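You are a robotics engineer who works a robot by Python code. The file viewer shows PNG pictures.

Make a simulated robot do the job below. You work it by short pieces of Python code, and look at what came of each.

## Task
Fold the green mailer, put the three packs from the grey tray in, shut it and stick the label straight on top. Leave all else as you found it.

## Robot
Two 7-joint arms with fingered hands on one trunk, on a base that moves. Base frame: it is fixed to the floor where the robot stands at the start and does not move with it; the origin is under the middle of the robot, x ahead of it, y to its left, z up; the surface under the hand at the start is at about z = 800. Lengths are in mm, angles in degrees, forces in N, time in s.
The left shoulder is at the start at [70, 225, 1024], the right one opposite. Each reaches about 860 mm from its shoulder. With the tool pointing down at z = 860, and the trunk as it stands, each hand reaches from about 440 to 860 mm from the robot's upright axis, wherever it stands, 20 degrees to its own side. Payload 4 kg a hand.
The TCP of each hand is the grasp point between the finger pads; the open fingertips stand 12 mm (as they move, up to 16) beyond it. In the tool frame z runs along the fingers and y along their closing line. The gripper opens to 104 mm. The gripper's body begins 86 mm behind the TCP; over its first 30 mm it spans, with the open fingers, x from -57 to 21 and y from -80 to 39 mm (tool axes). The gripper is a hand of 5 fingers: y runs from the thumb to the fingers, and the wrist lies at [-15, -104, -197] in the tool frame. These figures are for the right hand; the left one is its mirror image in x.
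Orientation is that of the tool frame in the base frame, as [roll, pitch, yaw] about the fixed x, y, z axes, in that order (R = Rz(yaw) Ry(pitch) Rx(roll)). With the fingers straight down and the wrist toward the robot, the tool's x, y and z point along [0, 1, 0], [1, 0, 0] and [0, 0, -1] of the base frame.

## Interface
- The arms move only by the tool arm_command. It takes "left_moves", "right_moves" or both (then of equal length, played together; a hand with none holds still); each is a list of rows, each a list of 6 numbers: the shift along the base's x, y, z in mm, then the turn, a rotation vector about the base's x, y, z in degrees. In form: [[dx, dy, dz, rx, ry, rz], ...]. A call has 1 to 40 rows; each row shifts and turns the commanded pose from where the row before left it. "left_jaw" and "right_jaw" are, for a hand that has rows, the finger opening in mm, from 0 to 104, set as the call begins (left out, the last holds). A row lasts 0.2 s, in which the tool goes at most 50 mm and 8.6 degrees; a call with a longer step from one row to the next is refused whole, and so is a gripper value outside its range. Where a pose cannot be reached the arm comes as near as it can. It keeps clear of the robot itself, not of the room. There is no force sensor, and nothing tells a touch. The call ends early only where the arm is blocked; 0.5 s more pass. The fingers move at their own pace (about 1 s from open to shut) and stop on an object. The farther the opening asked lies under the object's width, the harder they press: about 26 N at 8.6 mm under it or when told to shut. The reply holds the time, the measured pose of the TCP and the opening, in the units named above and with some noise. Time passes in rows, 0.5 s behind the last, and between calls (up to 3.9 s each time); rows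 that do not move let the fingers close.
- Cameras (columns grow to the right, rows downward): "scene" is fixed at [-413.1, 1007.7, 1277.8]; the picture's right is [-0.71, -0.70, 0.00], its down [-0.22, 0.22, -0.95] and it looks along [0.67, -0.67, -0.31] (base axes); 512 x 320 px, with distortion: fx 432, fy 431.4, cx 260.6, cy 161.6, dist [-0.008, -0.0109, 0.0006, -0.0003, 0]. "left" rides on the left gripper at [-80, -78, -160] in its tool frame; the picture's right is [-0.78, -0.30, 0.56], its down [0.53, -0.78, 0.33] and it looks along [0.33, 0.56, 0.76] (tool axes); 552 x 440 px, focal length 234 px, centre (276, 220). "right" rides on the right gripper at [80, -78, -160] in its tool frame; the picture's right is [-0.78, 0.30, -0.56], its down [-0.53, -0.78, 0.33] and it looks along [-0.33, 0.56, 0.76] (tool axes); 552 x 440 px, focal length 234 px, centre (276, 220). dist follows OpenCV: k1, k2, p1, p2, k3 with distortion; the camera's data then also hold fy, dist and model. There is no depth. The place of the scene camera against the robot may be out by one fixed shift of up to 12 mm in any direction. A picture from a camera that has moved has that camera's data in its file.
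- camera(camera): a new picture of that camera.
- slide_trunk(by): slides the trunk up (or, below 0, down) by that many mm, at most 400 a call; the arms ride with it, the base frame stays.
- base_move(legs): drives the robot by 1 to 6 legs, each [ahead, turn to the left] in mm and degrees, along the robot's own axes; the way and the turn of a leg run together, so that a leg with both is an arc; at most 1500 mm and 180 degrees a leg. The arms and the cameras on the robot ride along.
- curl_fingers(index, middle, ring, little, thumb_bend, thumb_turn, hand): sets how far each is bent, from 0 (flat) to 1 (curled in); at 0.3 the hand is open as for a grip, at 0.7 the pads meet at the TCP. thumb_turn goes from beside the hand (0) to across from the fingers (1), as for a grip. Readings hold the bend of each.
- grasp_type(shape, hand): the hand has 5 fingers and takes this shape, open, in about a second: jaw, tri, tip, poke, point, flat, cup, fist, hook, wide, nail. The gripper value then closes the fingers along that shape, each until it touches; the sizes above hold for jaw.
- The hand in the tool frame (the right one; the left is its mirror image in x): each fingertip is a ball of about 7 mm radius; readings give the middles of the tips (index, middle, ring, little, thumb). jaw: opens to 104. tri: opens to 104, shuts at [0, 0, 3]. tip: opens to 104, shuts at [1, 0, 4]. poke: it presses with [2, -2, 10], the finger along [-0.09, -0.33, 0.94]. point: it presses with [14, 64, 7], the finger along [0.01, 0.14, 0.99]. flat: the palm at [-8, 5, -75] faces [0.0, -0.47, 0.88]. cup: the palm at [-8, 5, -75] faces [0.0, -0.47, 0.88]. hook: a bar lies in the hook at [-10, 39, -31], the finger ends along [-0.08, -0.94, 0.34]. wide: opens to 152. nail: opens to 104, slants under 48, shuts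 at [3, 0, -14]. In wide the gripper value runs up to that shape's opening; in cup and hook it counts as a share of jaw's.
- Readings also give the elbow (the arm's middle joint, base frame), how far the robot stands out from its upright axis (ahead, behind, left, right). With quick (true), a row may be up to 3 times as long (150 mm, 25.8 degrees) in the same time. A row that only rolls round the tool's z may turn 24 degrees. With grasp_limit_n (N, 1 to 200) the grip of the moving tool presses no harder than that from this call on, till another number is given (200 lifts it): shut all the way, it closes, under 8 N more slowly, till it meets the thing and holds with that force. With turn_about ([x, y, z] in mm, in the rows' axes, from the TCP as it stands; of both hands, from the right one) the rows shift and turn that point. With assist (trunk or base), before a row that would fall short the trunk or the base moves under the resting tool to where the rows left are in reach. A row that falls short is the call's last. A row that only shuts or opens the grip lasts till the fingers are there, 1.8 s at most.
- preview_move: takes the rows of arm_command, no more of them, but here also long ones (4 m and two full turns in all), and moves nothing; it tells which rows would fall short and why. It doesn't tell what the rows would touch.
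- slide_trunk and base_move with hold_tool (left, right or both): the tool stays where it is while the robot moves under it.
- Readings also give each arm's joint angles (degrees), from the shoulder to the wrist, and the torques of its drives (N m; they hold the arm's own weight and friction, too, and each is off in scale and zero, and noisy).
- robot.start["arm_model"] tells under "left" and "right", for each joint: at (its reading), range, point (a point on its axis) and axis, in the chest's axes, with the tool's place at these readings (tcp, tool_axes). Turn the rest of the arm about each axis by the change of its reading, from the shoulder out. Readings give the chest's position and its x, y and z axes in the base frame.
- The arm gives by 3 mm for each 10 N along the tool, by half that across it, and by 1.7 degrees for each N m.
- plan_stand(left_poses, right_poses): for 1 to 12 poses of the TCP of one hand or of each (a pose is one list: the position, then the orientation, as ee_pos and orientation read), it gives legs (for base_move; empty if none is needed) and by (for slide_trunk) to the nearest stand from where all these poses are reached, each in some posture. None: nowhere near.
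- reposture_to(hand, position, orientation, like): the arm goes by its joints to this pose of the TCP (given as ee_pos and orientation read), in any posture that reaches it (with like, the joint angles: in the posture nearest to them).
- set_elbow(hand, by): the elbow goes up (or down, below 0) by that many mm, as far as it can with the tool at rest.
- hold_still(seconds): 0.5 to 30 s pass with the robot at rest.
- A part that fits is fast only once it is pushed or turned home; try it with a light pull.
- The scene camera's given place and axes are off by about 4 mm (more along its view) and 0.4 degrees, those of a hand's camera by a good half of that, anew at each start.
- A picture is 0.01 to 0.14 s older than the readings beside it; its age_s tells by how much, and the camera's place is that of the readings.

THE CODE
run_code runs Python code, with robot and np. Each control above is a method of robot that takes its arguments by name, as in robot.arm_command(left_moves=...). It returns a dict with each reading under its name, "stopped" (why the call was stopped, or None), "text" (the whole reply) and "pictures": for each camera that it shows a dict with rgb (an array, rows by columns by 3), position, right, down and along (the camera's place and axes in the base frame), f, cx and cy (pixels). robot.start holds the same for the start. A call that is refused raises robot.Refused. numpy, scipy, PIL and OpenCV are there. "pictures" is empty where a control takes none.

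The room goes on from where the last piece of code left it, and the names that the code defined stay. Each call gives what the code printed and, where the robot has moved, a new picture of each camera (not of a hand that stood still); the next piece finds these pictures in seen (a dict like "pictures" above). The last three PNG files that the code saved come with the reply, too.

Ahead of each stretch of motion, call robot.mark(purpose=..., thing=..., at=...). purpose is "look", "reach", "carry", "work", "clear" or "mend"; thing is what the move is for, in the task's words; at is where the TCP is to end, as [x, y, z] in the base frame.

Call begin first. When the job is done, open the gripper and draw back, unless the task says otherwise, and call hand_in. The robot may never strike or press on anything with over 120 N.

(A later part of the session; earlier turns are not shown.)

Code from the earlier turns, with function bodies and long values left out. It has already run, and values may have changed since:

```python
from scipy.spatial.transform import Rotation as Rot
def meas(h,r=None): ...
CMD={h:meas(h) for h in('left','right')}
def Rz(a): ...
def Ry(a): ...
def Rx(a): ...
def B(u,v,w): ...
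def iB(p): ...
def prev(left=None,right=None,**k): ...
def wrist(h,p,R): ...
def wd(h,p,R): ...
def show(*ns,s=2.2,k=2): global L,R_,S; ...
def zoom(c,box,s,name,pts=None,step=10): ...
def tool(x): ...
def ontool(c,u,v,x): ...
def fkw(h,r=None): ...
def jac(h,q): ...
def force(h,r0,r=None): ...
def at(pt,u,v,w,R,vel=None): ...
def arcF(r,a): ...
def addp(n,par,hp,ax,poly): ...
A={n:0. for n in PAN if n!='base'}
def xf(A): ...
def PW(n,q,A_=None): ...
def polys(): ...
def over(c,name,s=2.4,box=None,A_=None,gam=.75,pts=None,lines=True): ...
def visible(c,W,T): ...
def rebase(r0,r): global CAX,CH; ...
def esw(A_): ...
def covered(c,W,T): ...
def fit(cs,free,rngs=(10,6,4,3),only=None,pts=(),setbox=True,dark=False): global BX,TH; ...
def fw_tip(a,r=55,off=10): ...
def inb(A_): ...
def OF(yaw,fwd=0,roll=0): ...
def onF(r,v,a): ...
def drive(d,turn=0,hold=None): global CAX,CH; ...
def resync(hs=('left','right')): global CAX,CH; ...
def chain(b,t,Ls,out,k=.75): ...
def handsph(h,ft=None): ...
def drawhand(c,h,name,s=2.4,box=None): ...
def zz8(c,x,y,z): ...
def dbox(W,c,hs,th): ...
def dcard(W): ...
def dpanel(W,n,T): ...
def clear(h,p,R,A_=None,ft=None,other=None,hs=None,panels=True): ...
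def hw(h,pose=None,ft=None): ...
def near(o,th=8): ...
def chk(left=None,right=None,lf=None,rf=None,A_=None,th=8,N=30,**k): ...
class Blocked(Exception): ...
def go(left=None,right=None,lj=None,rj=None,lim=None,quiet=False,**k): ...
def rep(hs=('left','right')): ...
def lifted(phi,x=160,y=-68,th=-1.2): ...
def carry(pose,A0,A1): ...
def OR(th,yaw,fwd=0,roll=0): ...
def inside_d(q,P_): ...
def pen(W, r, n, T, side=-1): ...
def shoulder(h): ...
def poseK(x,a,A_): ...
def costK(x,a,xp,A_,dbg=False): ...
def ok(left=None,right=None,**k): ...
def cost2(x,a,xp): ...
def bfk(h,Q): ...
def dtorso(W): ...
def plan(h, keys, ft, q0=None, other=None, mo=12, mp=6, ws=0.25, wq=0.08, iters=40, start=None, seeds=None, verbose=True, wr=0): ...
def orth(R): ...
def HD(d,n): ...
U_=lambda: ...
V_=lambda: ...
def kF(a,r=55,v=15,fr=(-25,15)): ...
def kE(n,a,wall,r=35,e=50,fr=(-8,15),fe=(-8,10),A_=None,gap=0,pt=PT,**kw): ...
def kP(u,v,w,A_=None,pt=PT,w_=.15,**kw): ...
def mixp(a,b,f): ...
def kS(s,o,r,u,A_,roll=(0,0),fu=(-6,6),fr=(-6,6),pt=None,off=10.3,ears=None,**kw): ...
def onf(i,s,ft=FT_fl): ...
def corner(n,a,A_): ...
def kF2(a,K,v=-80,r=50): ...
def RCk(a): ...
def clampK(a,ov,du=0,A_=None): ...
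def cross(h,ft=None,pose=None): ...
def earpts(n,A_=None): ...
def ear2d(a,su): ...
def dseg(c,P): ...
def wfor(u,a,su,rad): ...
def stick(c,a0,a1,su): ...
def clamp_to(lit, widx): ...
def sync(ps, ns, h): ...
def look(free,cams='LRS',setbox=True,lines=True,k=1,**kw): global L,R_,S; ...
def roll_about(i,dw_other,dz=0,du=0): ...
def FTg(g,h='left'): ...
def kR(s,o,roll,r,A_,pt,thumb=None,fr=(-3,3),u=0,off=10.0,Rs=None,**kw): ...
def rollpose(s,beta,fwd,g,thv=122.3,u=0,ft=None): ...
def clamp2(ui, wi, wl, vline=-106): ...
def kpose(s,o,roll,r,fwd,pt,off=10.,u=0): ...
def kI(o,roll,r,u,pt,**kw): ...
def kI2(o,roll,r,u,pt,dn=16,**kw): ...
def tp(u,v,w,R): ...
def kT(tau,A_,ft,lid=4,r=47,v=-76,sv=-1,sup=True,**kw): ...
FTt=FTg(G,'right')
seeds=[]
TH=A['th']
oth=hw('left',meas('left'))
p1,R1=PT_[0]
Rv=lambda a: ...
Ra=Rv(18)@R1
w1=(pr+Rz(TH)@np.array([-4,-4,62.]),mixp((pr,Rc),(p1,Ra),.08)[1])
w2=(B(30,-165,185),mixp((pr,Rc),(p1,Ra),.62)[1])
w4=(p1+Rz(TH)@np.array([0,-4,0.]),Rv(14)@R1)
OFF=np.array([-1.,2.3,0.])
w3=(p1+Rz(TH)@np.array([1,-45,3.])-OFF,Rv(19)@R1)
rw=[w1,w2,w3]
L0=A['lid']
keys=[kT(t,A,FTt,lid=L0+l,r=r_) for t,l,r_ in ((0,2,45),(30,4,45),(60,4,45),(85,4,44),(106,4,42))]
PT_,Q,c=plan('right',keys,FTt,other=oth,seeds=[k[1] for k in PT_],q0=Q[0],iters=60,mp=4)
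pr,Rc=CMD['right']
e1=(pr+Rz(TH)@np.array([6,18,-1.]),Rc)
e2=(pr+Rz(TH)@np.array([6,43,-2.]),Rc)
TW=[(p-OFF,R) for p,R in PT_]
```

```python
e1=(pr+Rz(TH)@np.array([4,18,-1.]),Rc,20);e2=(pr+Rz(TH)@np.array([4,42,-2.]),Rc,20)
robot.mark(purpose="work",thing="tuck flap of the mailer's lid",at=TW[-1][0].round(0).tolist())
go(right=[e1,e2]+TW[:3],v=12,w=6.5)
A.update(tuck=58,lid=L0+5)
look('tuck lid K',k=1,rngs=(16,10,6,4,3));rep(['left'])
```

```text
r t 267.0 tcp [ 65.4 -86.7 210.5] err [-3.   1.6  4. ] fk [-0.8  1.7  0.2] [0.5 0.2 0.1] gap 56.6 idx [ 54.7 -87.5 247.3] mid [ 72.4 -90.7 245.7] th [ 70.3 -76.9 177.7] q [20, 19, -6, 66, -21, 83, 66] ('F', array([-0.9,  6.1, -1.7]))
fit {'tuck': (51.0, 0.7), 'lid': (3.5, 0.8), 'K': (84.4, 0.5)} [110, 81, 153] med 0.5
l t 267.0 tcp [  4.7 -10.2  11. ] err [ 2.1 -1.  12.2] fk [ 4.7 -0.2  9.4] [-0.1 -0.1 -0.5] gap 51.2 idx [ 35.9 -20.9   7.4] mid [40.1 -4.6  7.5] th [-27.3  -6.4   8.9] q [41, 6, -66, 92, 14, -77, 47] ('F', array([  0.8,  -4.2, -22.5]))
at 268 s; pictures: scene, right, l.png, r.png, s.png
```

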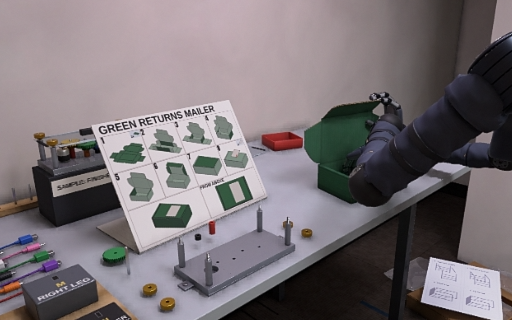

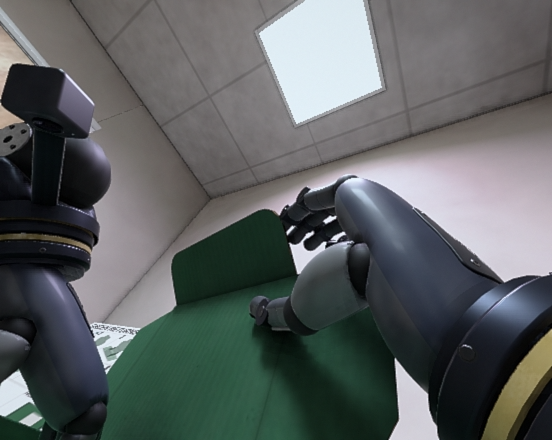

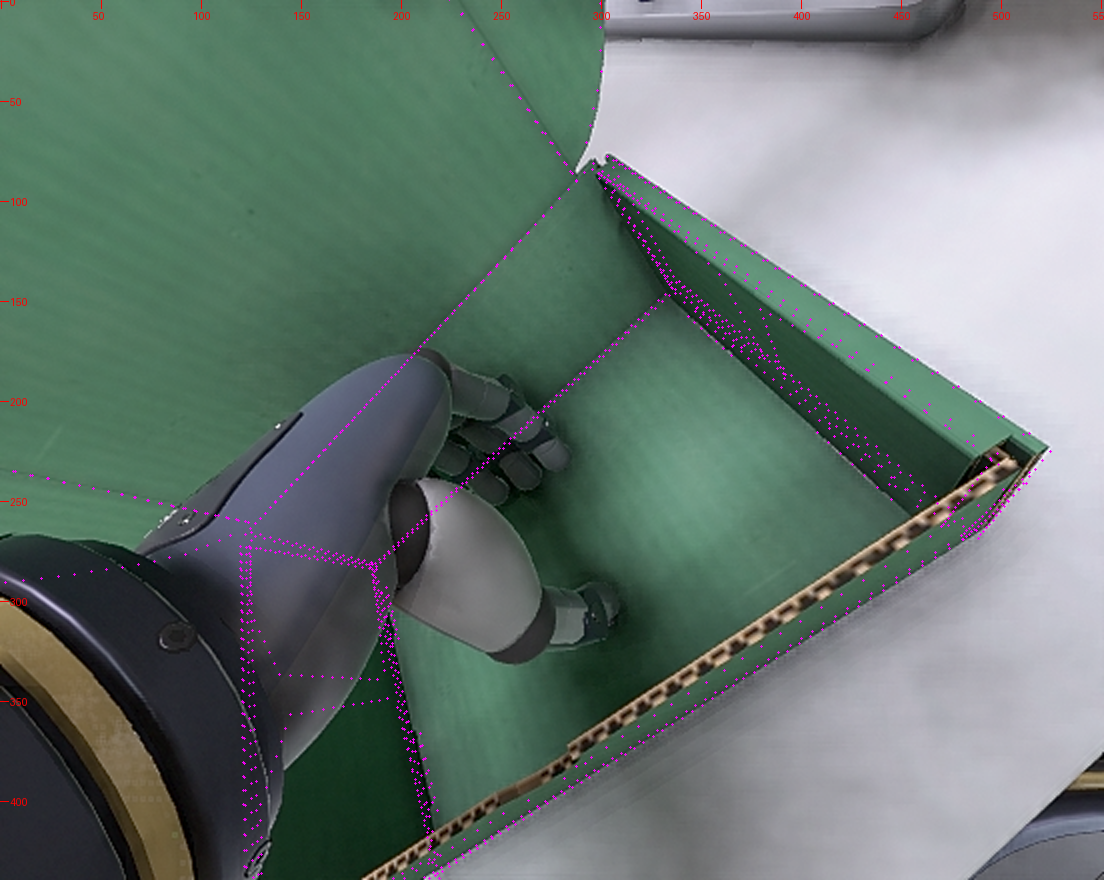

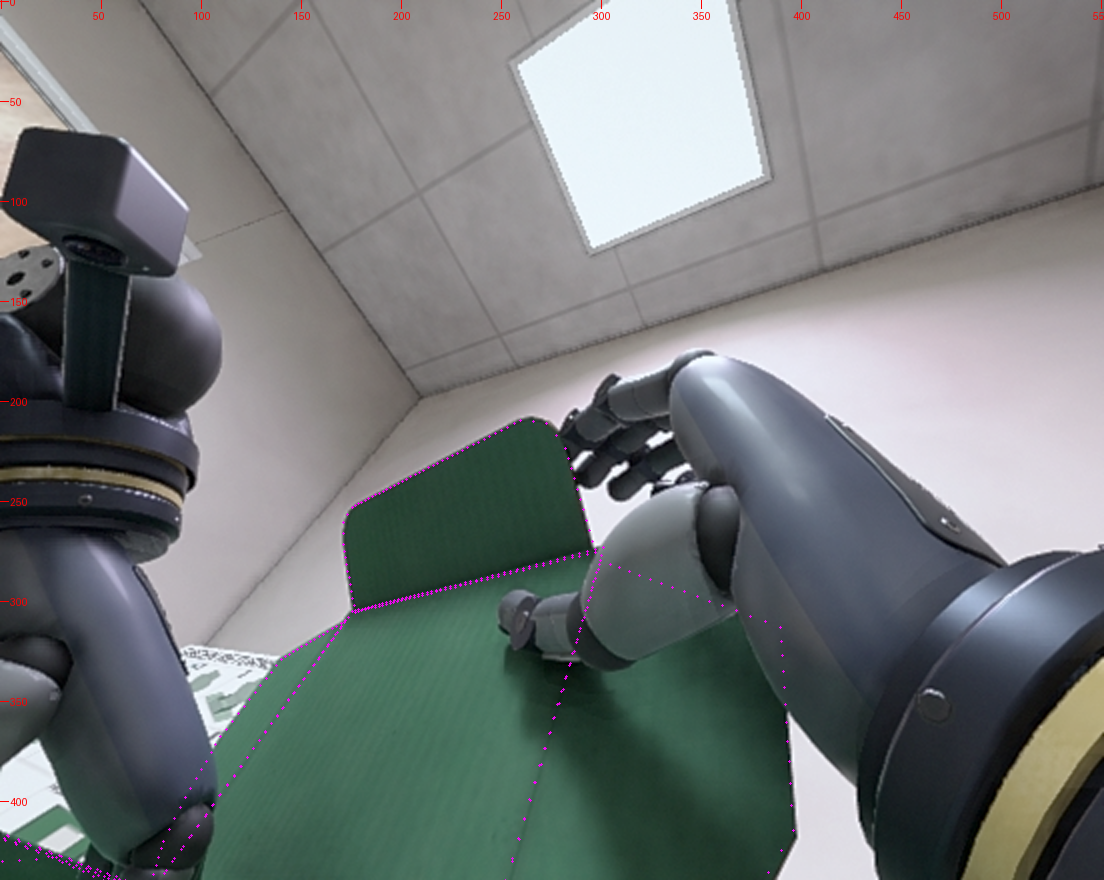

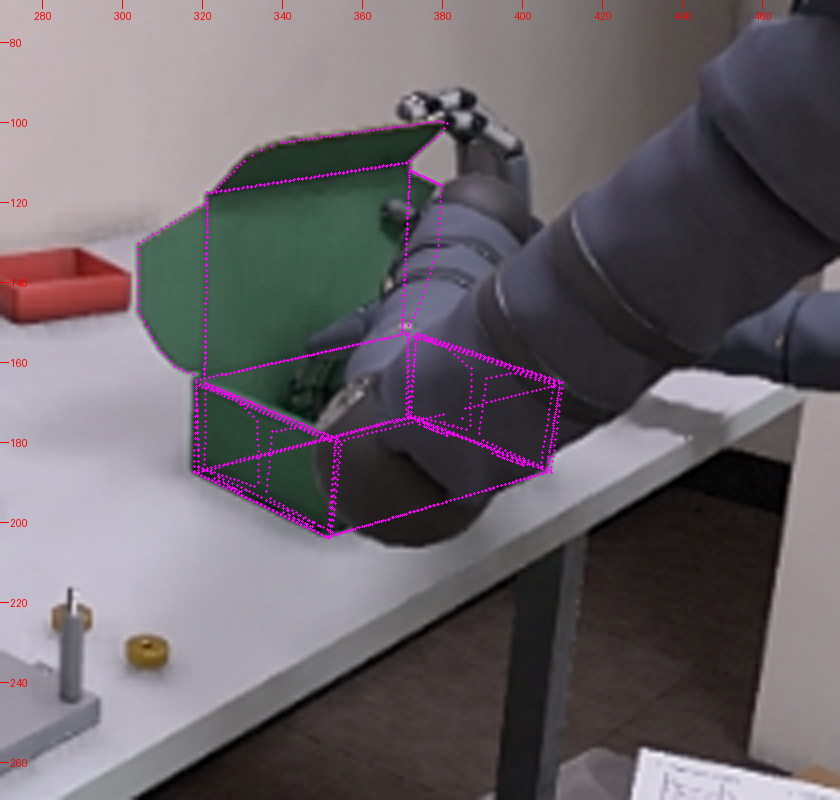

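```python
d=Rz(TH)@np.array([1,8,-5.]);d2=Rz(TH)@np.array([1,5,-7.])
rw=[(TW[3][0]+d,TW[3][1]),(TW[4][0]+d2,TW[4][1])]
print(near(clear('right',*rw[1],{**A,'tuck':106},ft=FTt,other=oth),12));ok(right=rw,v=9,w=6)
go(right=rw,v=9,w=6)
A.update(tuck=100)
look('tuck lid K',k=1,rngs=(16,10,6,4,3))
```

```text
{'tray': (10.4, 'wrist'), 'lid': (-3.1, 'th3'), 'tuck': (-7.3, 'idx2'), 'flR': (1.0, 'th2')}
5 rows: ['every row is in reach']
r t 269.0 tcp [ 58.7 -73.9 175.4] err [-2.7  1.2  3.2] fk [-0.   1.1 -1. ] [ 0.4 -0.2 -0.1] gap 52.9 idx [ 41.6 -68.  207.4] mid [ 57.9 -73.8 211.2] th [ 70.8 -71.1 148.1] q [20, 20, -7, 64, -28, 87, 53] ('F', array([-2.1,  6.5, -0. ]))
fit {'tuck': (103.3, 0.4), 'lid': (6.1, 0.7), 'K': (81.2, 0.4)} [115, 73, 175] med 0.5
at 269 s; pictures: scene, right, l.png, r.png, s.png
```

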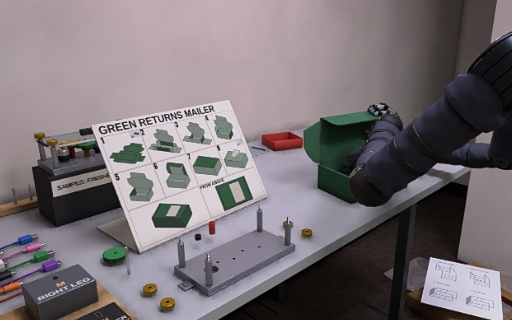

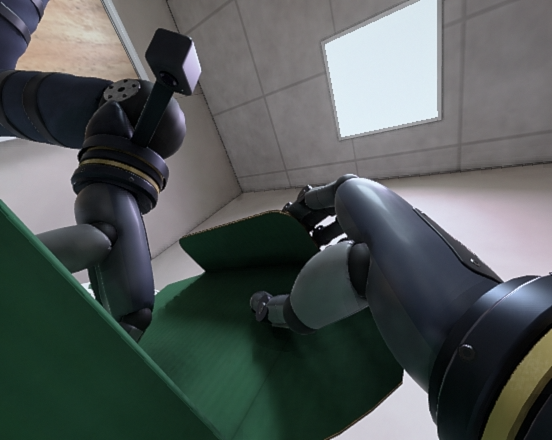

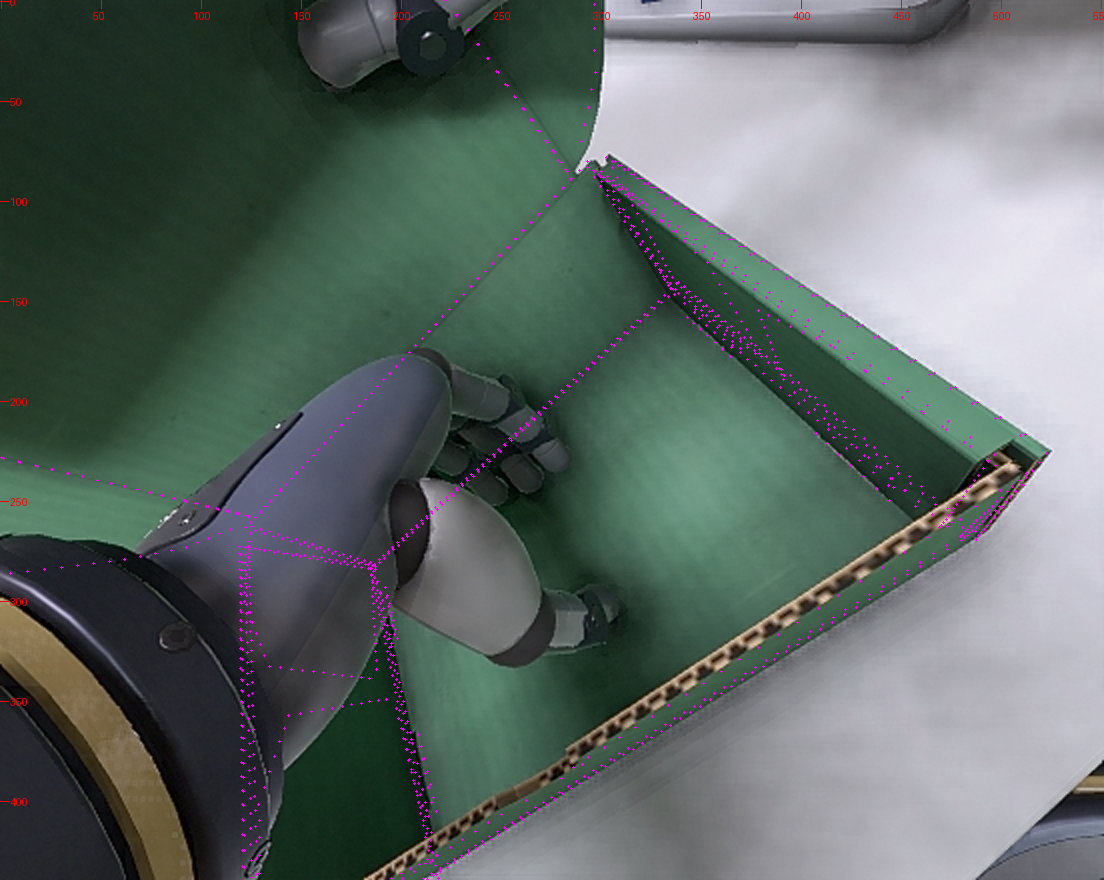

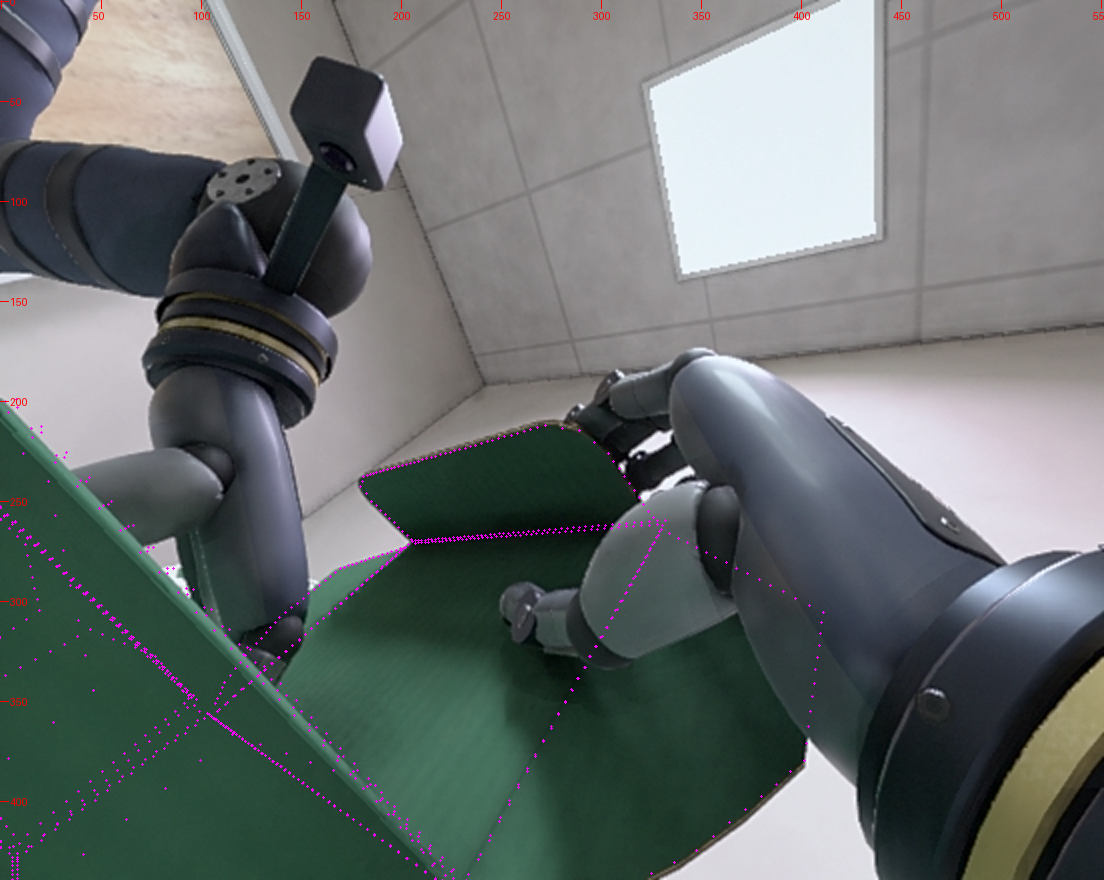

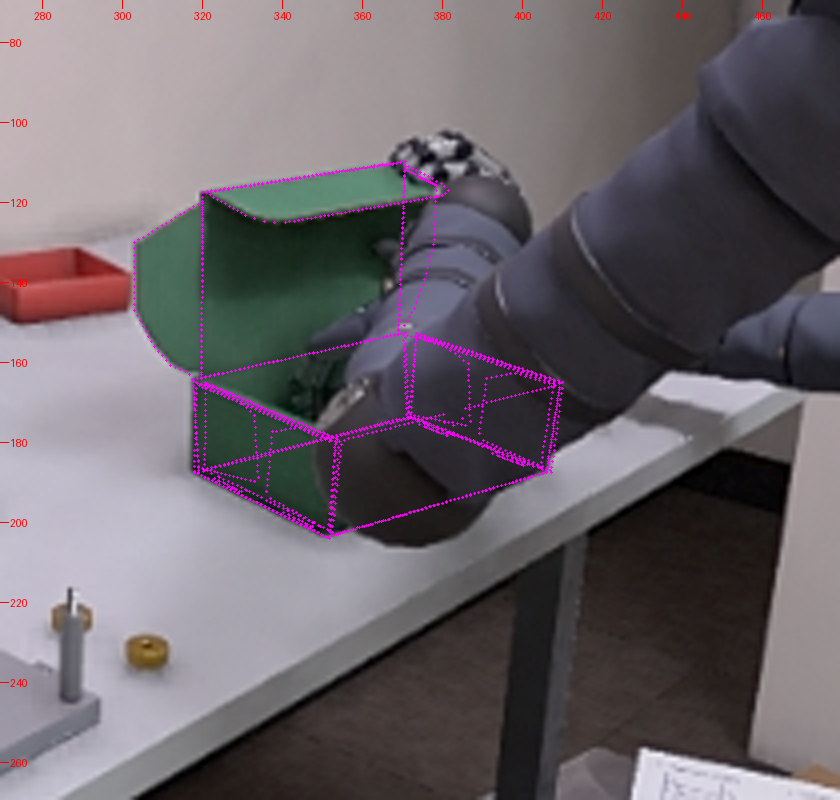

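```python
A.update(K=84.3,lid=2.5)
def kF(side,th,A_,pt,lid,s=62,d=47,fs=(-4,10),fd=(-3,3),**kw):
    sv=1 if side=='L' else -1;n='fl'+side;A2={**A_,n:th,'lid':lid};Rf,tf=xf(A2)[n]
    return dict(pt=pt,p=Rf@np.array([143+s,sv*(102+d),-10.3])+tf,A=A2,touch={n:-1},free=[(Rf@[1,0,0],*fs),(Rf@[0,sv,0],*fd)],**kw)
A8={**A,'tuck':48}
keys=[kF('R',t,A8,FTt[4],l) for t,l in ((-19,0),(10,13),(45,11),(80,4),(112,-3))]
PF,Q,c=plan('right',keys,FTt,other=oth,seeds=CMD['right'][1]@Rx(10),iters=80,mp=6)
for (p,R),k in zip(PF,keys):print(iB(p).round(0),iB(wrist('right',p,R)).round(0) if 0 else '',(R.T@Rz(TH)).round(2).tolist())
```

```text
cost 24.0
0 pt [ 111. -146.  131.] e 1.3 dir [-0.04  0.72  0.69] palm [ 0.42  0.64 -0.64] q [23, 29, -6, 59, -29, 87, 58] {'flR': (-6.4, 'th3')}
1 pt [  72. -151.  132.] e 0.5 dir [-0.04  0.73  0.68] palm [ 0.42  0.64 -0.65] q [14, 31, -3, 70, -28, 84, 59] {'flR': (-2.6, 'th3')}
2 pt [  46. -142.  130.] e 0.0 dir [-0.04  0.73  0.69] palm [ 0.42  0.64 -0.65] q [9, 30, -2, 77, -28, 81, 58] {'flR': (-0.2, 'th3')}
3 pt [  36. -119.  133.] e 0.0 dir [-0.04  0.73  0.69] palm [ 0.42  0.64 -0.65] q [7, 29, -3, 81, -29, 78, 58] {'flR': (-0.2, 'th3')}
4 pt [ 41. -93. 139.] e 0.0 dir [-0.04  0.73  0.69] palm [ 0.42  0.64 -0.65] q [9, 27, -5, 82, -31, 75, 58] {'flR': (-0.2, 'th3')}
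[  98. -147.  165.]  [[-0.91, 0.27, -0.33], [-0.29, 0.16, 0.94], [0.31, 0.95, -0.07]]
[  59. -151.  167.]  [[-0.91, 0.26, -0.33], [-0.3, 0.17, 0.94], [0.3, 0.95, -0.07]]
[  34. -142.  164.]  [[-0.91, 0.26, -0.33], [-0.3, 0.16, 0.94], [0.3, 0.95, -0.07]]
[  23. -120.  168.]  [[-0.91, 0.26, -0.33], [-0.3, 0.16, 0.94], [0.3, 0.95, -0.07]]
[ 29. -94. 173.]  [[-0.91, 0.26, -0.33], [-0.3, 0.16, 0.94], [0.3, 0.95, -0.07]]
at 269 s; pictures: none, as the robot has not moved
```

```python
RF=PF[2][1];PTH=FTt[4];pr,Rc=CMD['right']
OFF=np.array([-1.5,2.,0.])
def th_(u,v,w,R=None,vel=None):
    R=RF if R is None else R
    p=B(u,v,w)-R@PTH-OFF
    return (p,R)+((vel,) if vel else ())
rw=[(pr+Rz(TH)@np.array([-3,-25,16.]),Rc,20),th_(72,-135,155,mixp((pr,Rc),(pr,RF),.6)[1],30),th_(92,-181,138,None,30),th_(124,-172,131,None,25),th_(118,-148,131,None,16)]
chk(right=rw,rf=FTt,A_={**A8,'lid':0},N=60)
rw2=[(PF[i][0]-OFF,PF[i][1],13) for i in (1,2)]
ok(right=rw+rw2)
```

```text
chk right {'lid': (1.0, 'th2', 0.0), 'tuck': (-6.1, 'ring3', 0.17), 'flR': (1.4, 'idx3', 1.0)}
14 rows: ['every row is in reach']
at 269 s; pictures: scene
```

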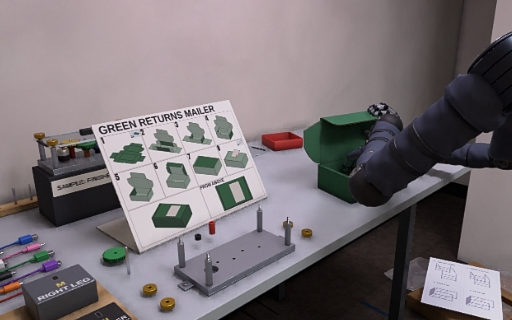

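```python
FTf=FTg(84,'right');PTH=FTf[4]
rw=[(pr+Rz(TH)@np.array([-6,-25,12.]),Rc,20),th_(72,-135,142,mixp((pr,Rc),(pr,RF),.6)[1],30),th_(92,-181,133,None,30),th_(124,-172,131,None,25),th_(118,-148,131,None,16)]
chk(right=rw,rf=FTf,A_={**A8,'lid':0},N=60)
tw=[(72,-151,132),(46,-142,130),(36,-119,133),(41,-93,137)]
rw2=[th_(*t,None,13) for t in tw]
for k,kk in zip(rw2,keys[1:]):print(near(clear('right',k[0]+OFF,k[1],kk['A'],ft=FTf,other=oth),20))
ok(right=rw+rw2)
```

```text
chk right {'lid': (-4.4, 'th3', 0.0), 'tuck': (-6.7, 'ring3', 0.15), 'flR': (-0.3, 'th2', 0.07)}
{'flR': (-2.3, 'th3')}
{'flR': (-0.3, 'th3')}
{'tuck': (16.6, 'ring3'), 'flR': (-0.5, 'th3')}
{'tuck': (19.6, 'lit3'), 'flR': (-0.1, 'th3')}
17 rows: ['every row is in reach']
at 269 s; pictures: scene
```

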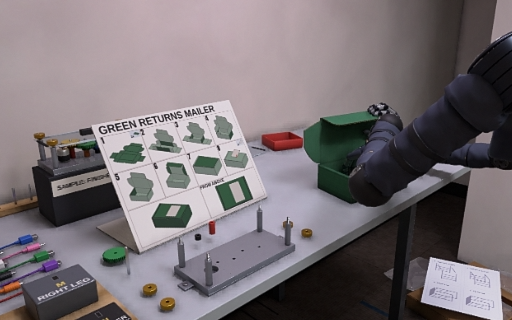

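```python
robot.mark(purpose="reach",thing="right dust flap of the mailer's lid",at=rw[-1][0].round(0).tolist())
go(right=rw,rj=84)
A.update(tuck=48,lid=0)
look('tuck lid flR',k=1,rngs=(16,10,6,4,3))
```

```text
r t 271.4 tcp [ 100.3 -144.9  177.5] err [-2.7  2.2 -0.9] fk [-0.2  2.9 -4.1] [ 0.  -0.4 -0.2] gap 84.1 idx [  81.7 -131.2  221.5] mid [  96.7 -135.9  227.2] th [ 116.1 -149.9  129.7] q [24, 29, -6, 59, -30, 87, 59] ('F', array([-4. ,  1.4,  4.4]))
fit {'tuck': (54.7, 0.6), 'lid': (-0.1, 0.1), 'flR': (-20.2, 0.6)} [113, 142, 158] med 0.53
at 271 s; pictures: scene, right, l.png, r.png, s.png
```

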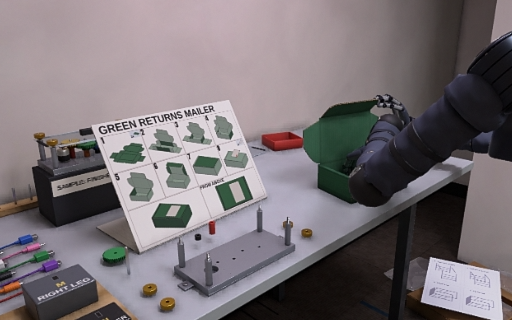

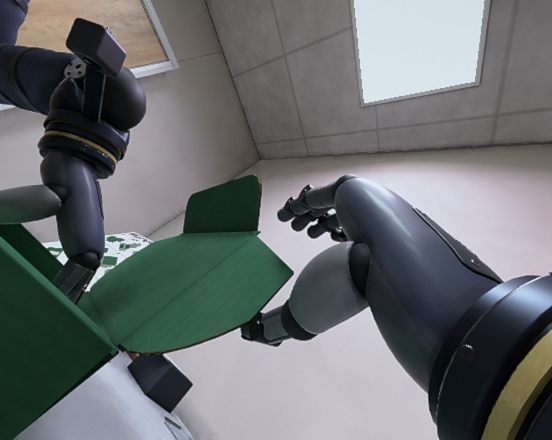

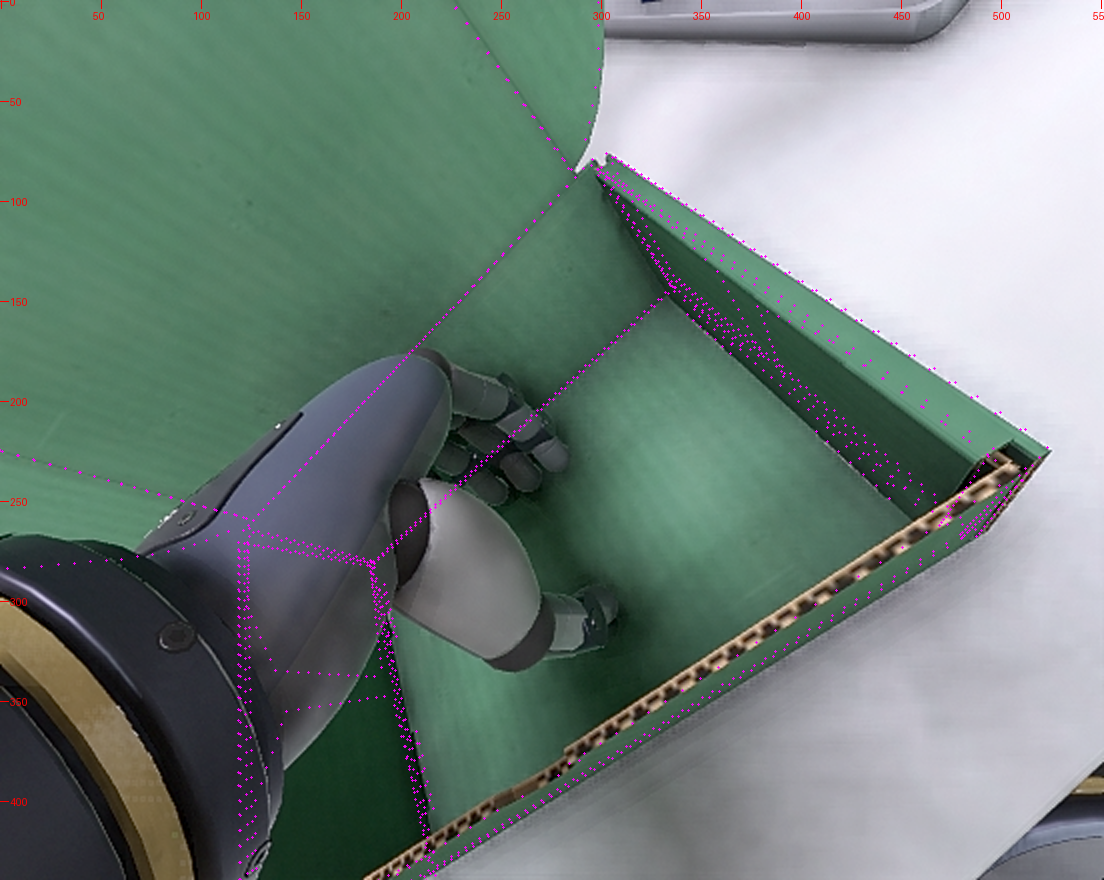

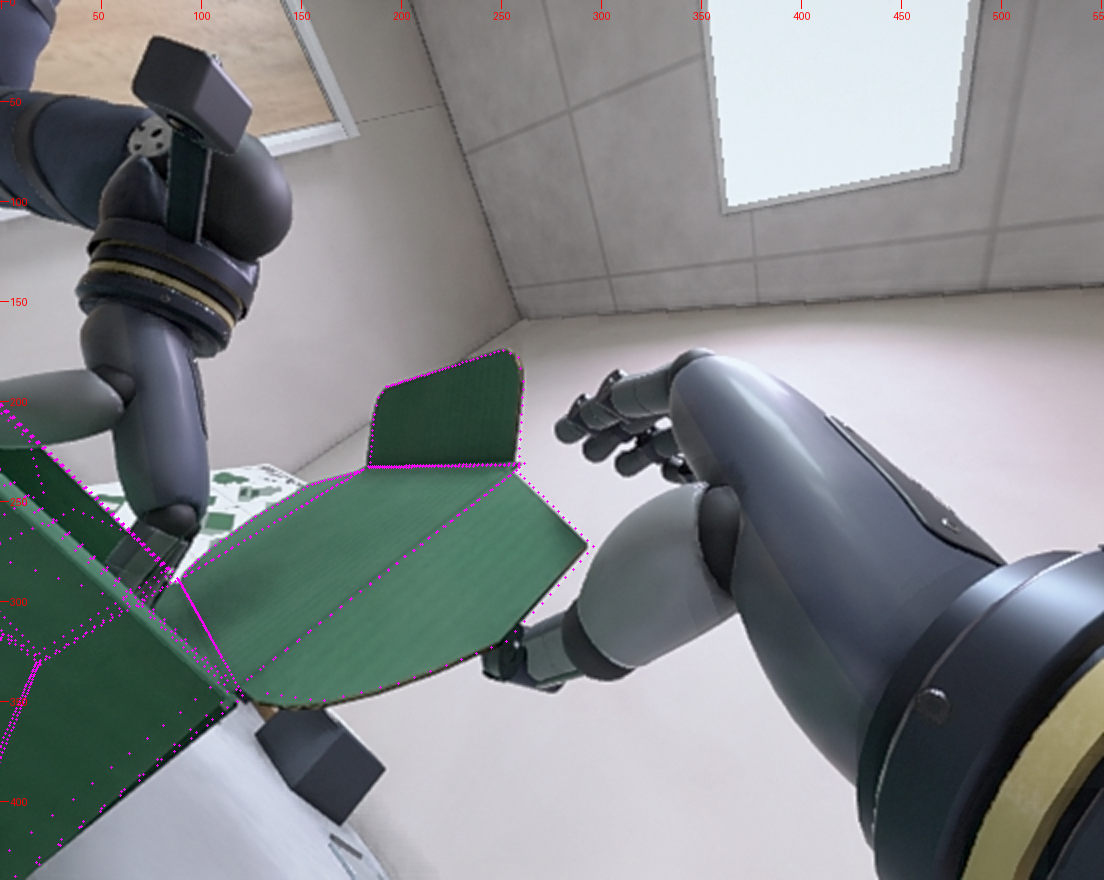

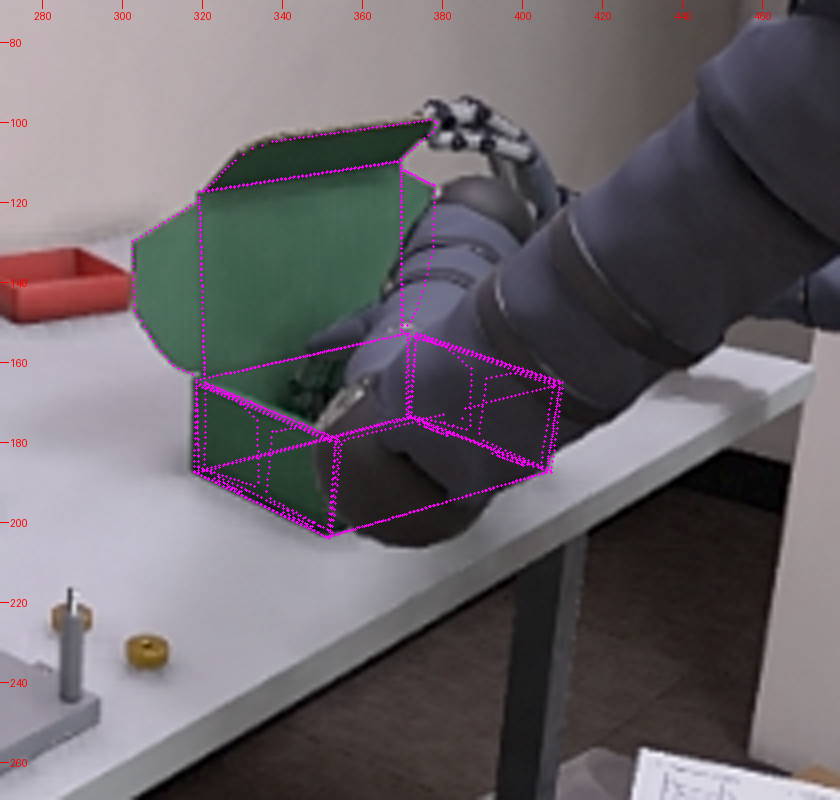

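```python
robot.mark(purpose="work",thing="right dust flap of the mailer's lid",at=rw2[-1][0].round(0).tolist())
go(right=[th_(72,-148,131,None,14),th_(46,-140,130,None,14)])
A.update(flR=45,lid=11)
look('lid flR x y th',k=1,rngs=(20,12,6,4,3))
```

```text
r t 273.1 tcp [  31.5 -136.9  177.8] err [0.4 1.5 0.4] fk [ 2.3  1.8 -2.5] [-0.  -0.1 -0.4] gap 88.3 idx [  13.1 -123.   221.9] mid [  28.1 -127.8  227.5] th [  49.7 -143.5  130.6] q [9, 30, -1, 80, -29, 79, 60] ('F', array([-8.5,  1.4,  3. ]))
fit {'lid': (14.3, 0.1), 'flR': (54.9, 2.2), 'x': (226.4, 0.1), 'y': (-84.6, 0.1), 'th': (-13.4, 0.1)} [110, 115, 138] med 0.65
at 274 s; pictures: scene, right, l.png, r.png, s.png
```

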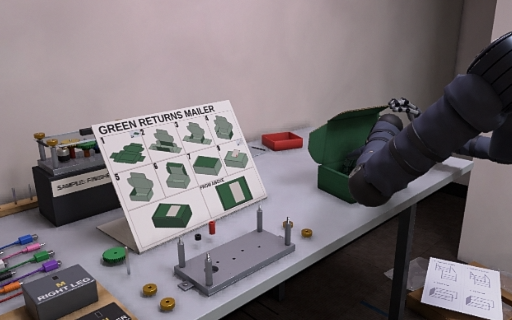

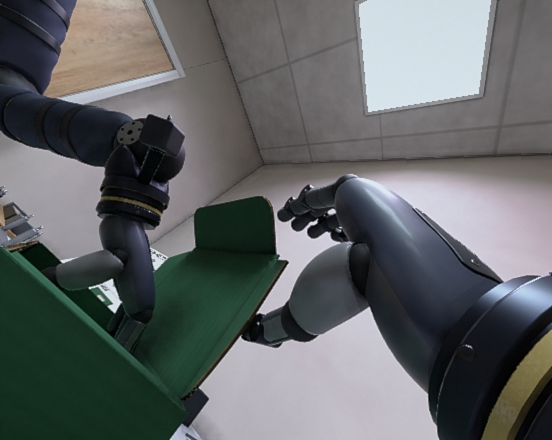

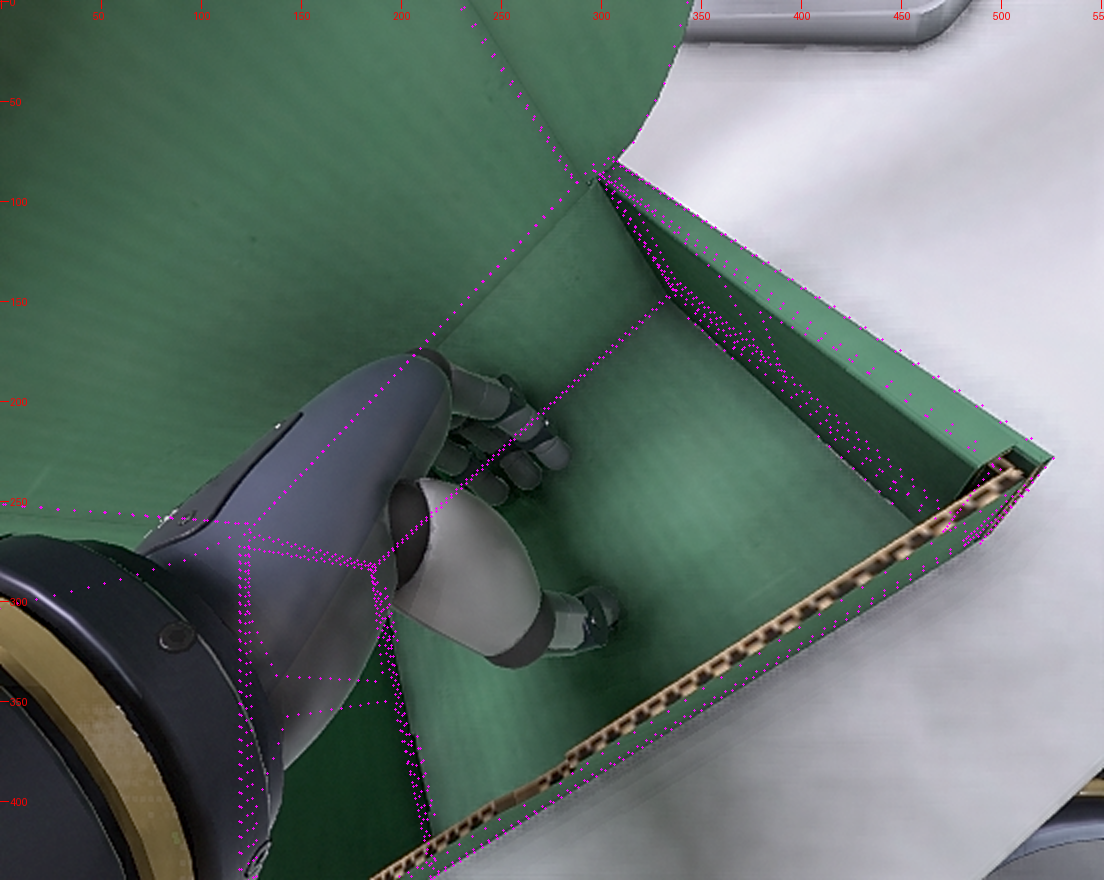

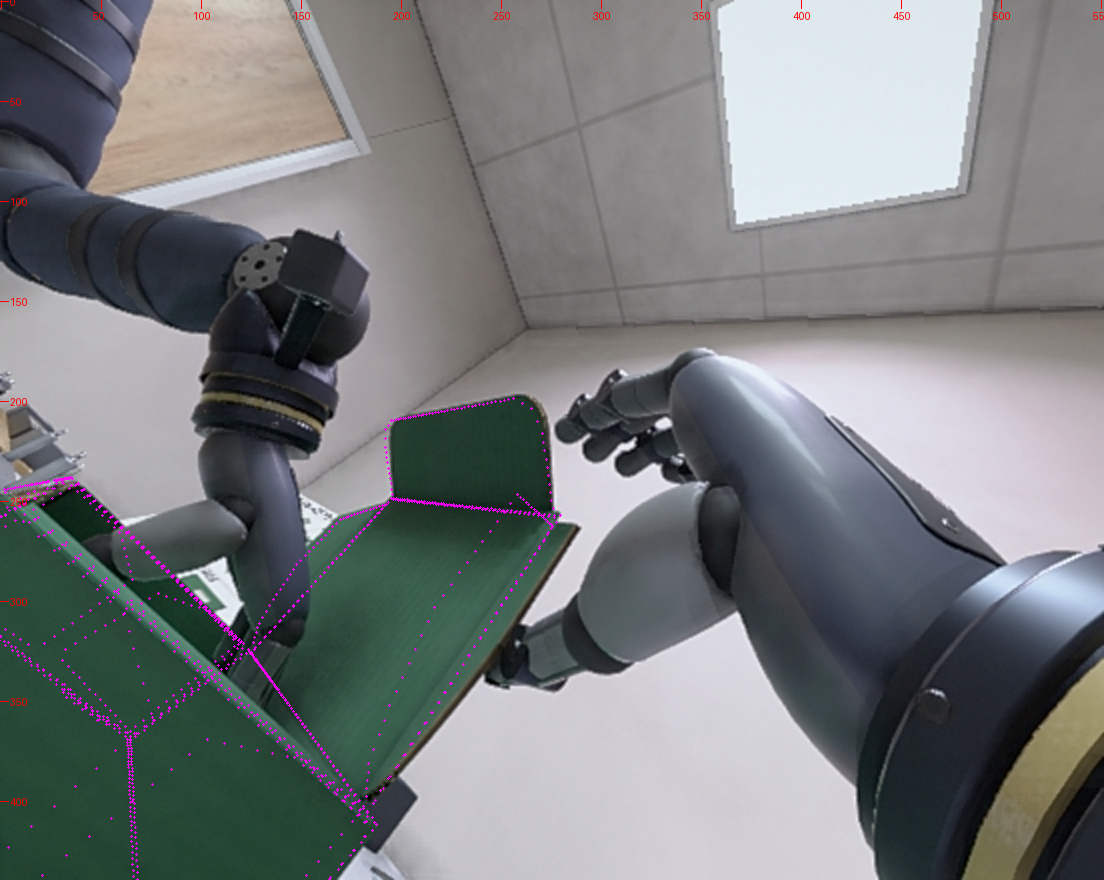

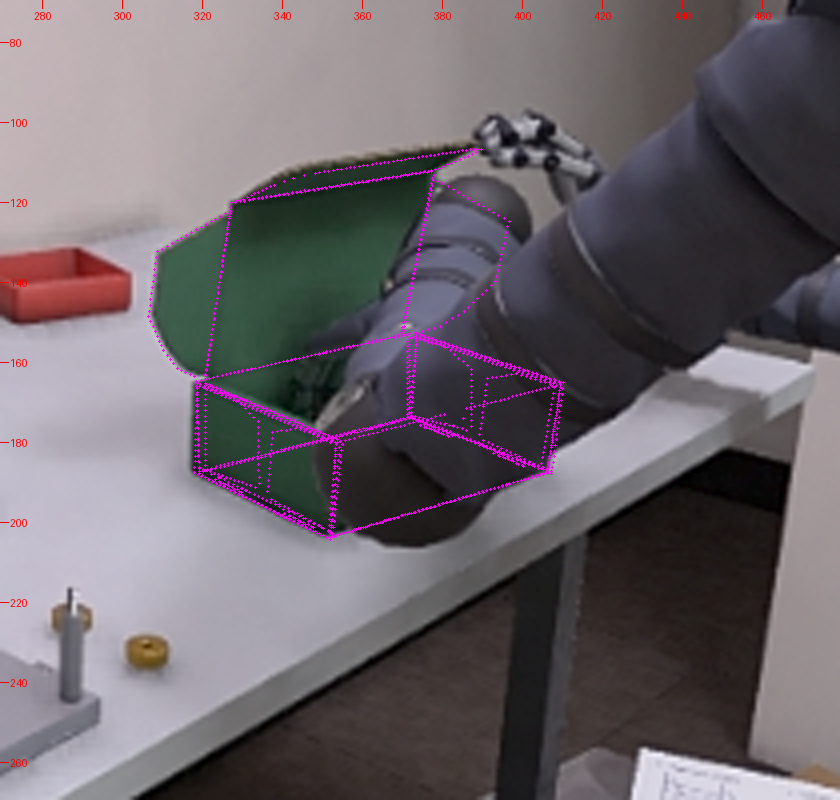

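```python
go(right=[th_(32,-118,131,None,14),th_(35,-90,135,None,14)])
A.update(flR=112,lid=0)
look('lid flR K tuck',k=1,rngs=(16,10,6,4,3))
```

```text
r t 274.9 tcp [ 19.2 -91.4 181.9] err [-1.9 -2.6 -0.5] fk [-0.2 -1.6 -3. ] [ 0.9 -0.2 -0.8] gap 85.7 idx [  1.  -78.1 226.2] mid [ 16.  -83.1 231.7] th [ 33.  -94.7 135.4] q [7, 26, -4, 86, -31, 73, 59] ('F', array([-3.9, 13.2,  3.1]))
fit {'lid': (24.5, 1.5), 'flR': (143.7, 13.6), 'K': (76.0, 0.9), 'tuck': (41.7, 1.4)} [7, 55, 146] med 1.04
at 275 s; pictures: scene, right, l.png, r.png, s.png
```

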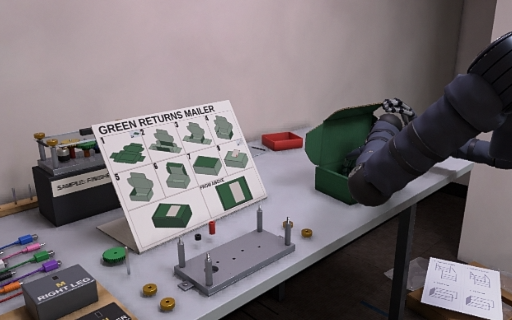

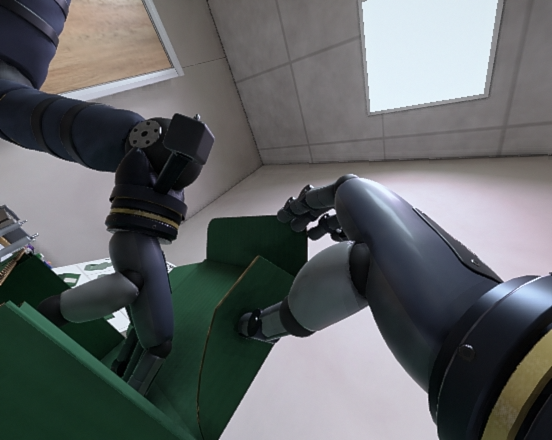

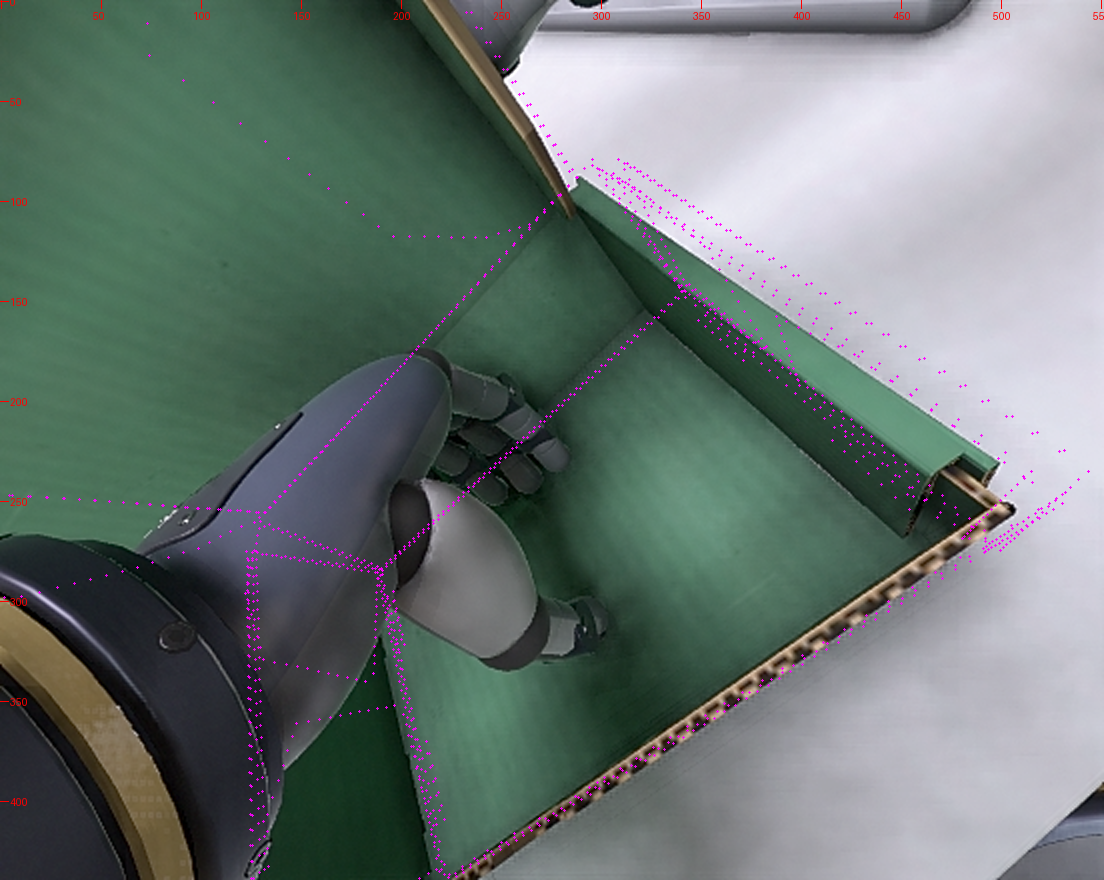

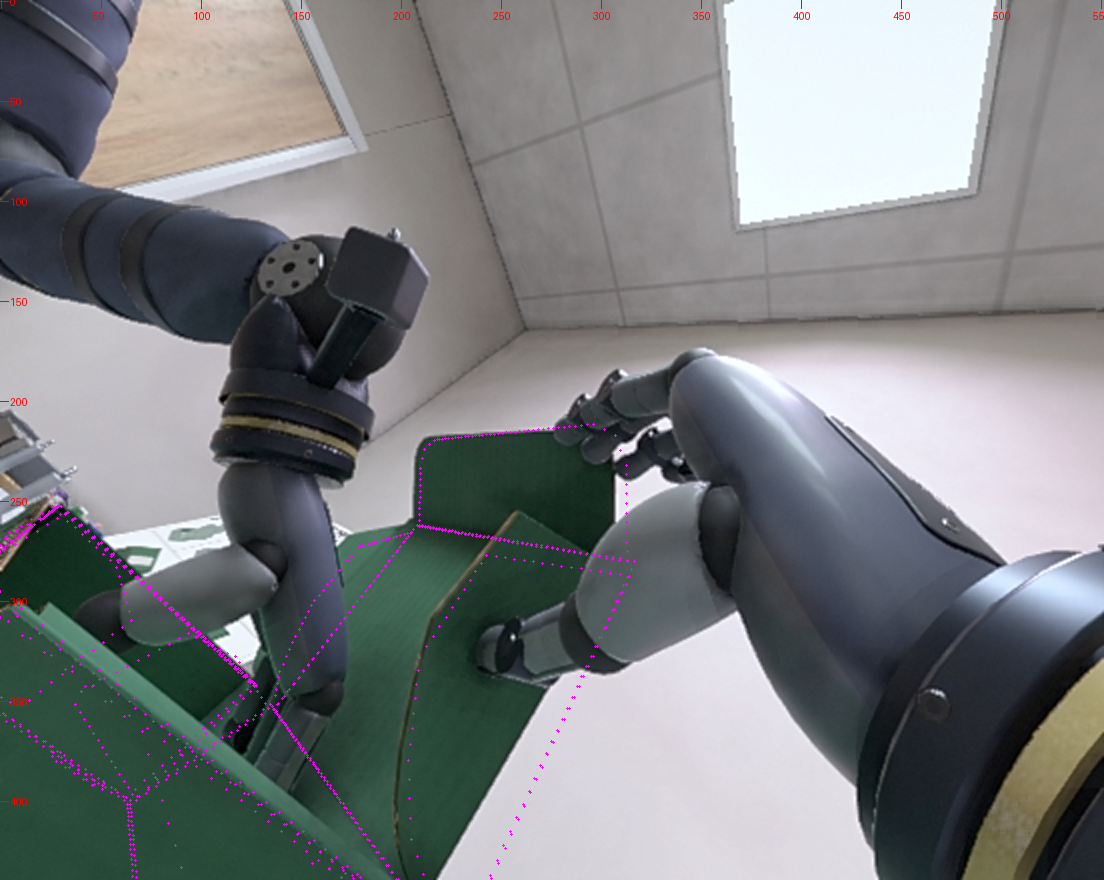

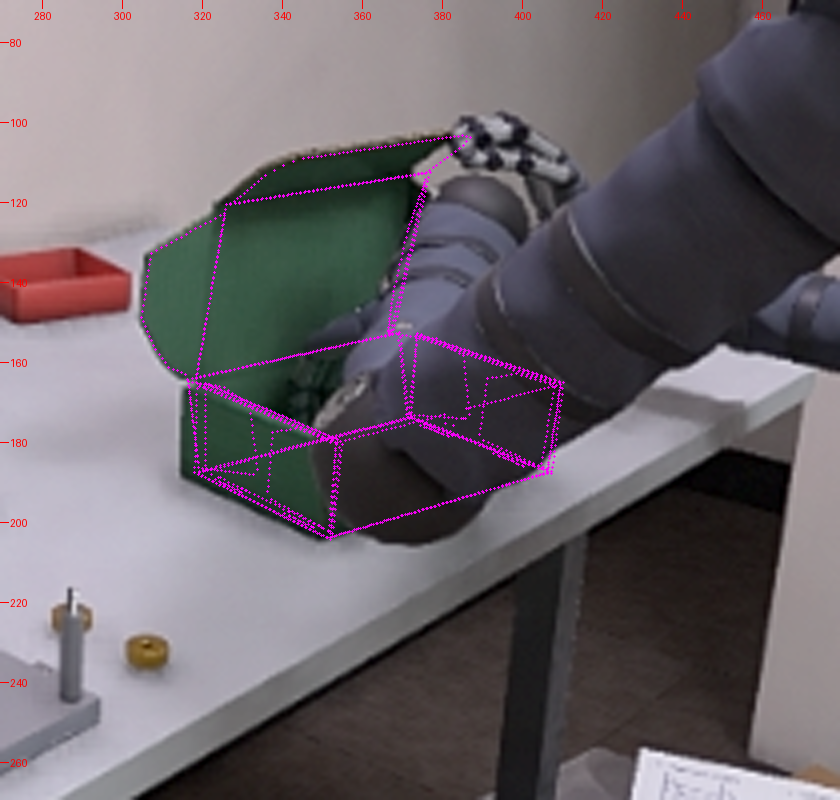

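```python
A.update(K=86,lid=14,tuck=54,flR=95,F=83,y=A['y']+12,x=A['x']+3)
look('x y th lid flR K tuck F',k=2,rngs=(14,10,6,4,3));rep()
print(near(clear('right',*meas('right')),10))
```

```text
fit {'x': (232.9, 0.3), 'y': (-76.3, 0.1), 'th': (-11.2, 0.1), 'lid': (0.1, 0.9), 'flR': (282.3, 0.5), 'K': (92.6, 0.6), 'tuck': (53.2, 0.6), 'F': (83.7, 0.2)} [88, 95, 164] med 0.46
l t 274.9 tcp [  3.  -17.7  10.6] err [ 5.   1.1 11.8] fk [ 6.4  2.3 10.2] [ 0.2 -0.2 -0.1] gap 53.1 idx [ 34.5 -29.5   7.7] mid [ 36.3 -12.8   7.3] th [-31.7  -5.7   7.4] q [41, 6, -66, 92, 13, -77, 48] ('F', array([ -1.6,  -8.9, -23.2]))
r t 274.9 tcp [  11.  -101.5  181.9] err [-1.9 -2.6 -0.5] fk [-0.2 -1.6 -3. ] [ 0.9 -0.2 -0.8] gap 85.7 idx [ -6.7 -87.5 226.2] mid [  8.1 -93.1 231.7] th [  24.6 -105.3  135.4] q [7, 26, -4, 86, -31, 73, 59] ('F', array([-3.9, 13.2,  3.1]))
{'tuck': (-3.2, 'ring3')}
at 275 s; pictures: l.png, r.png, s.png
```

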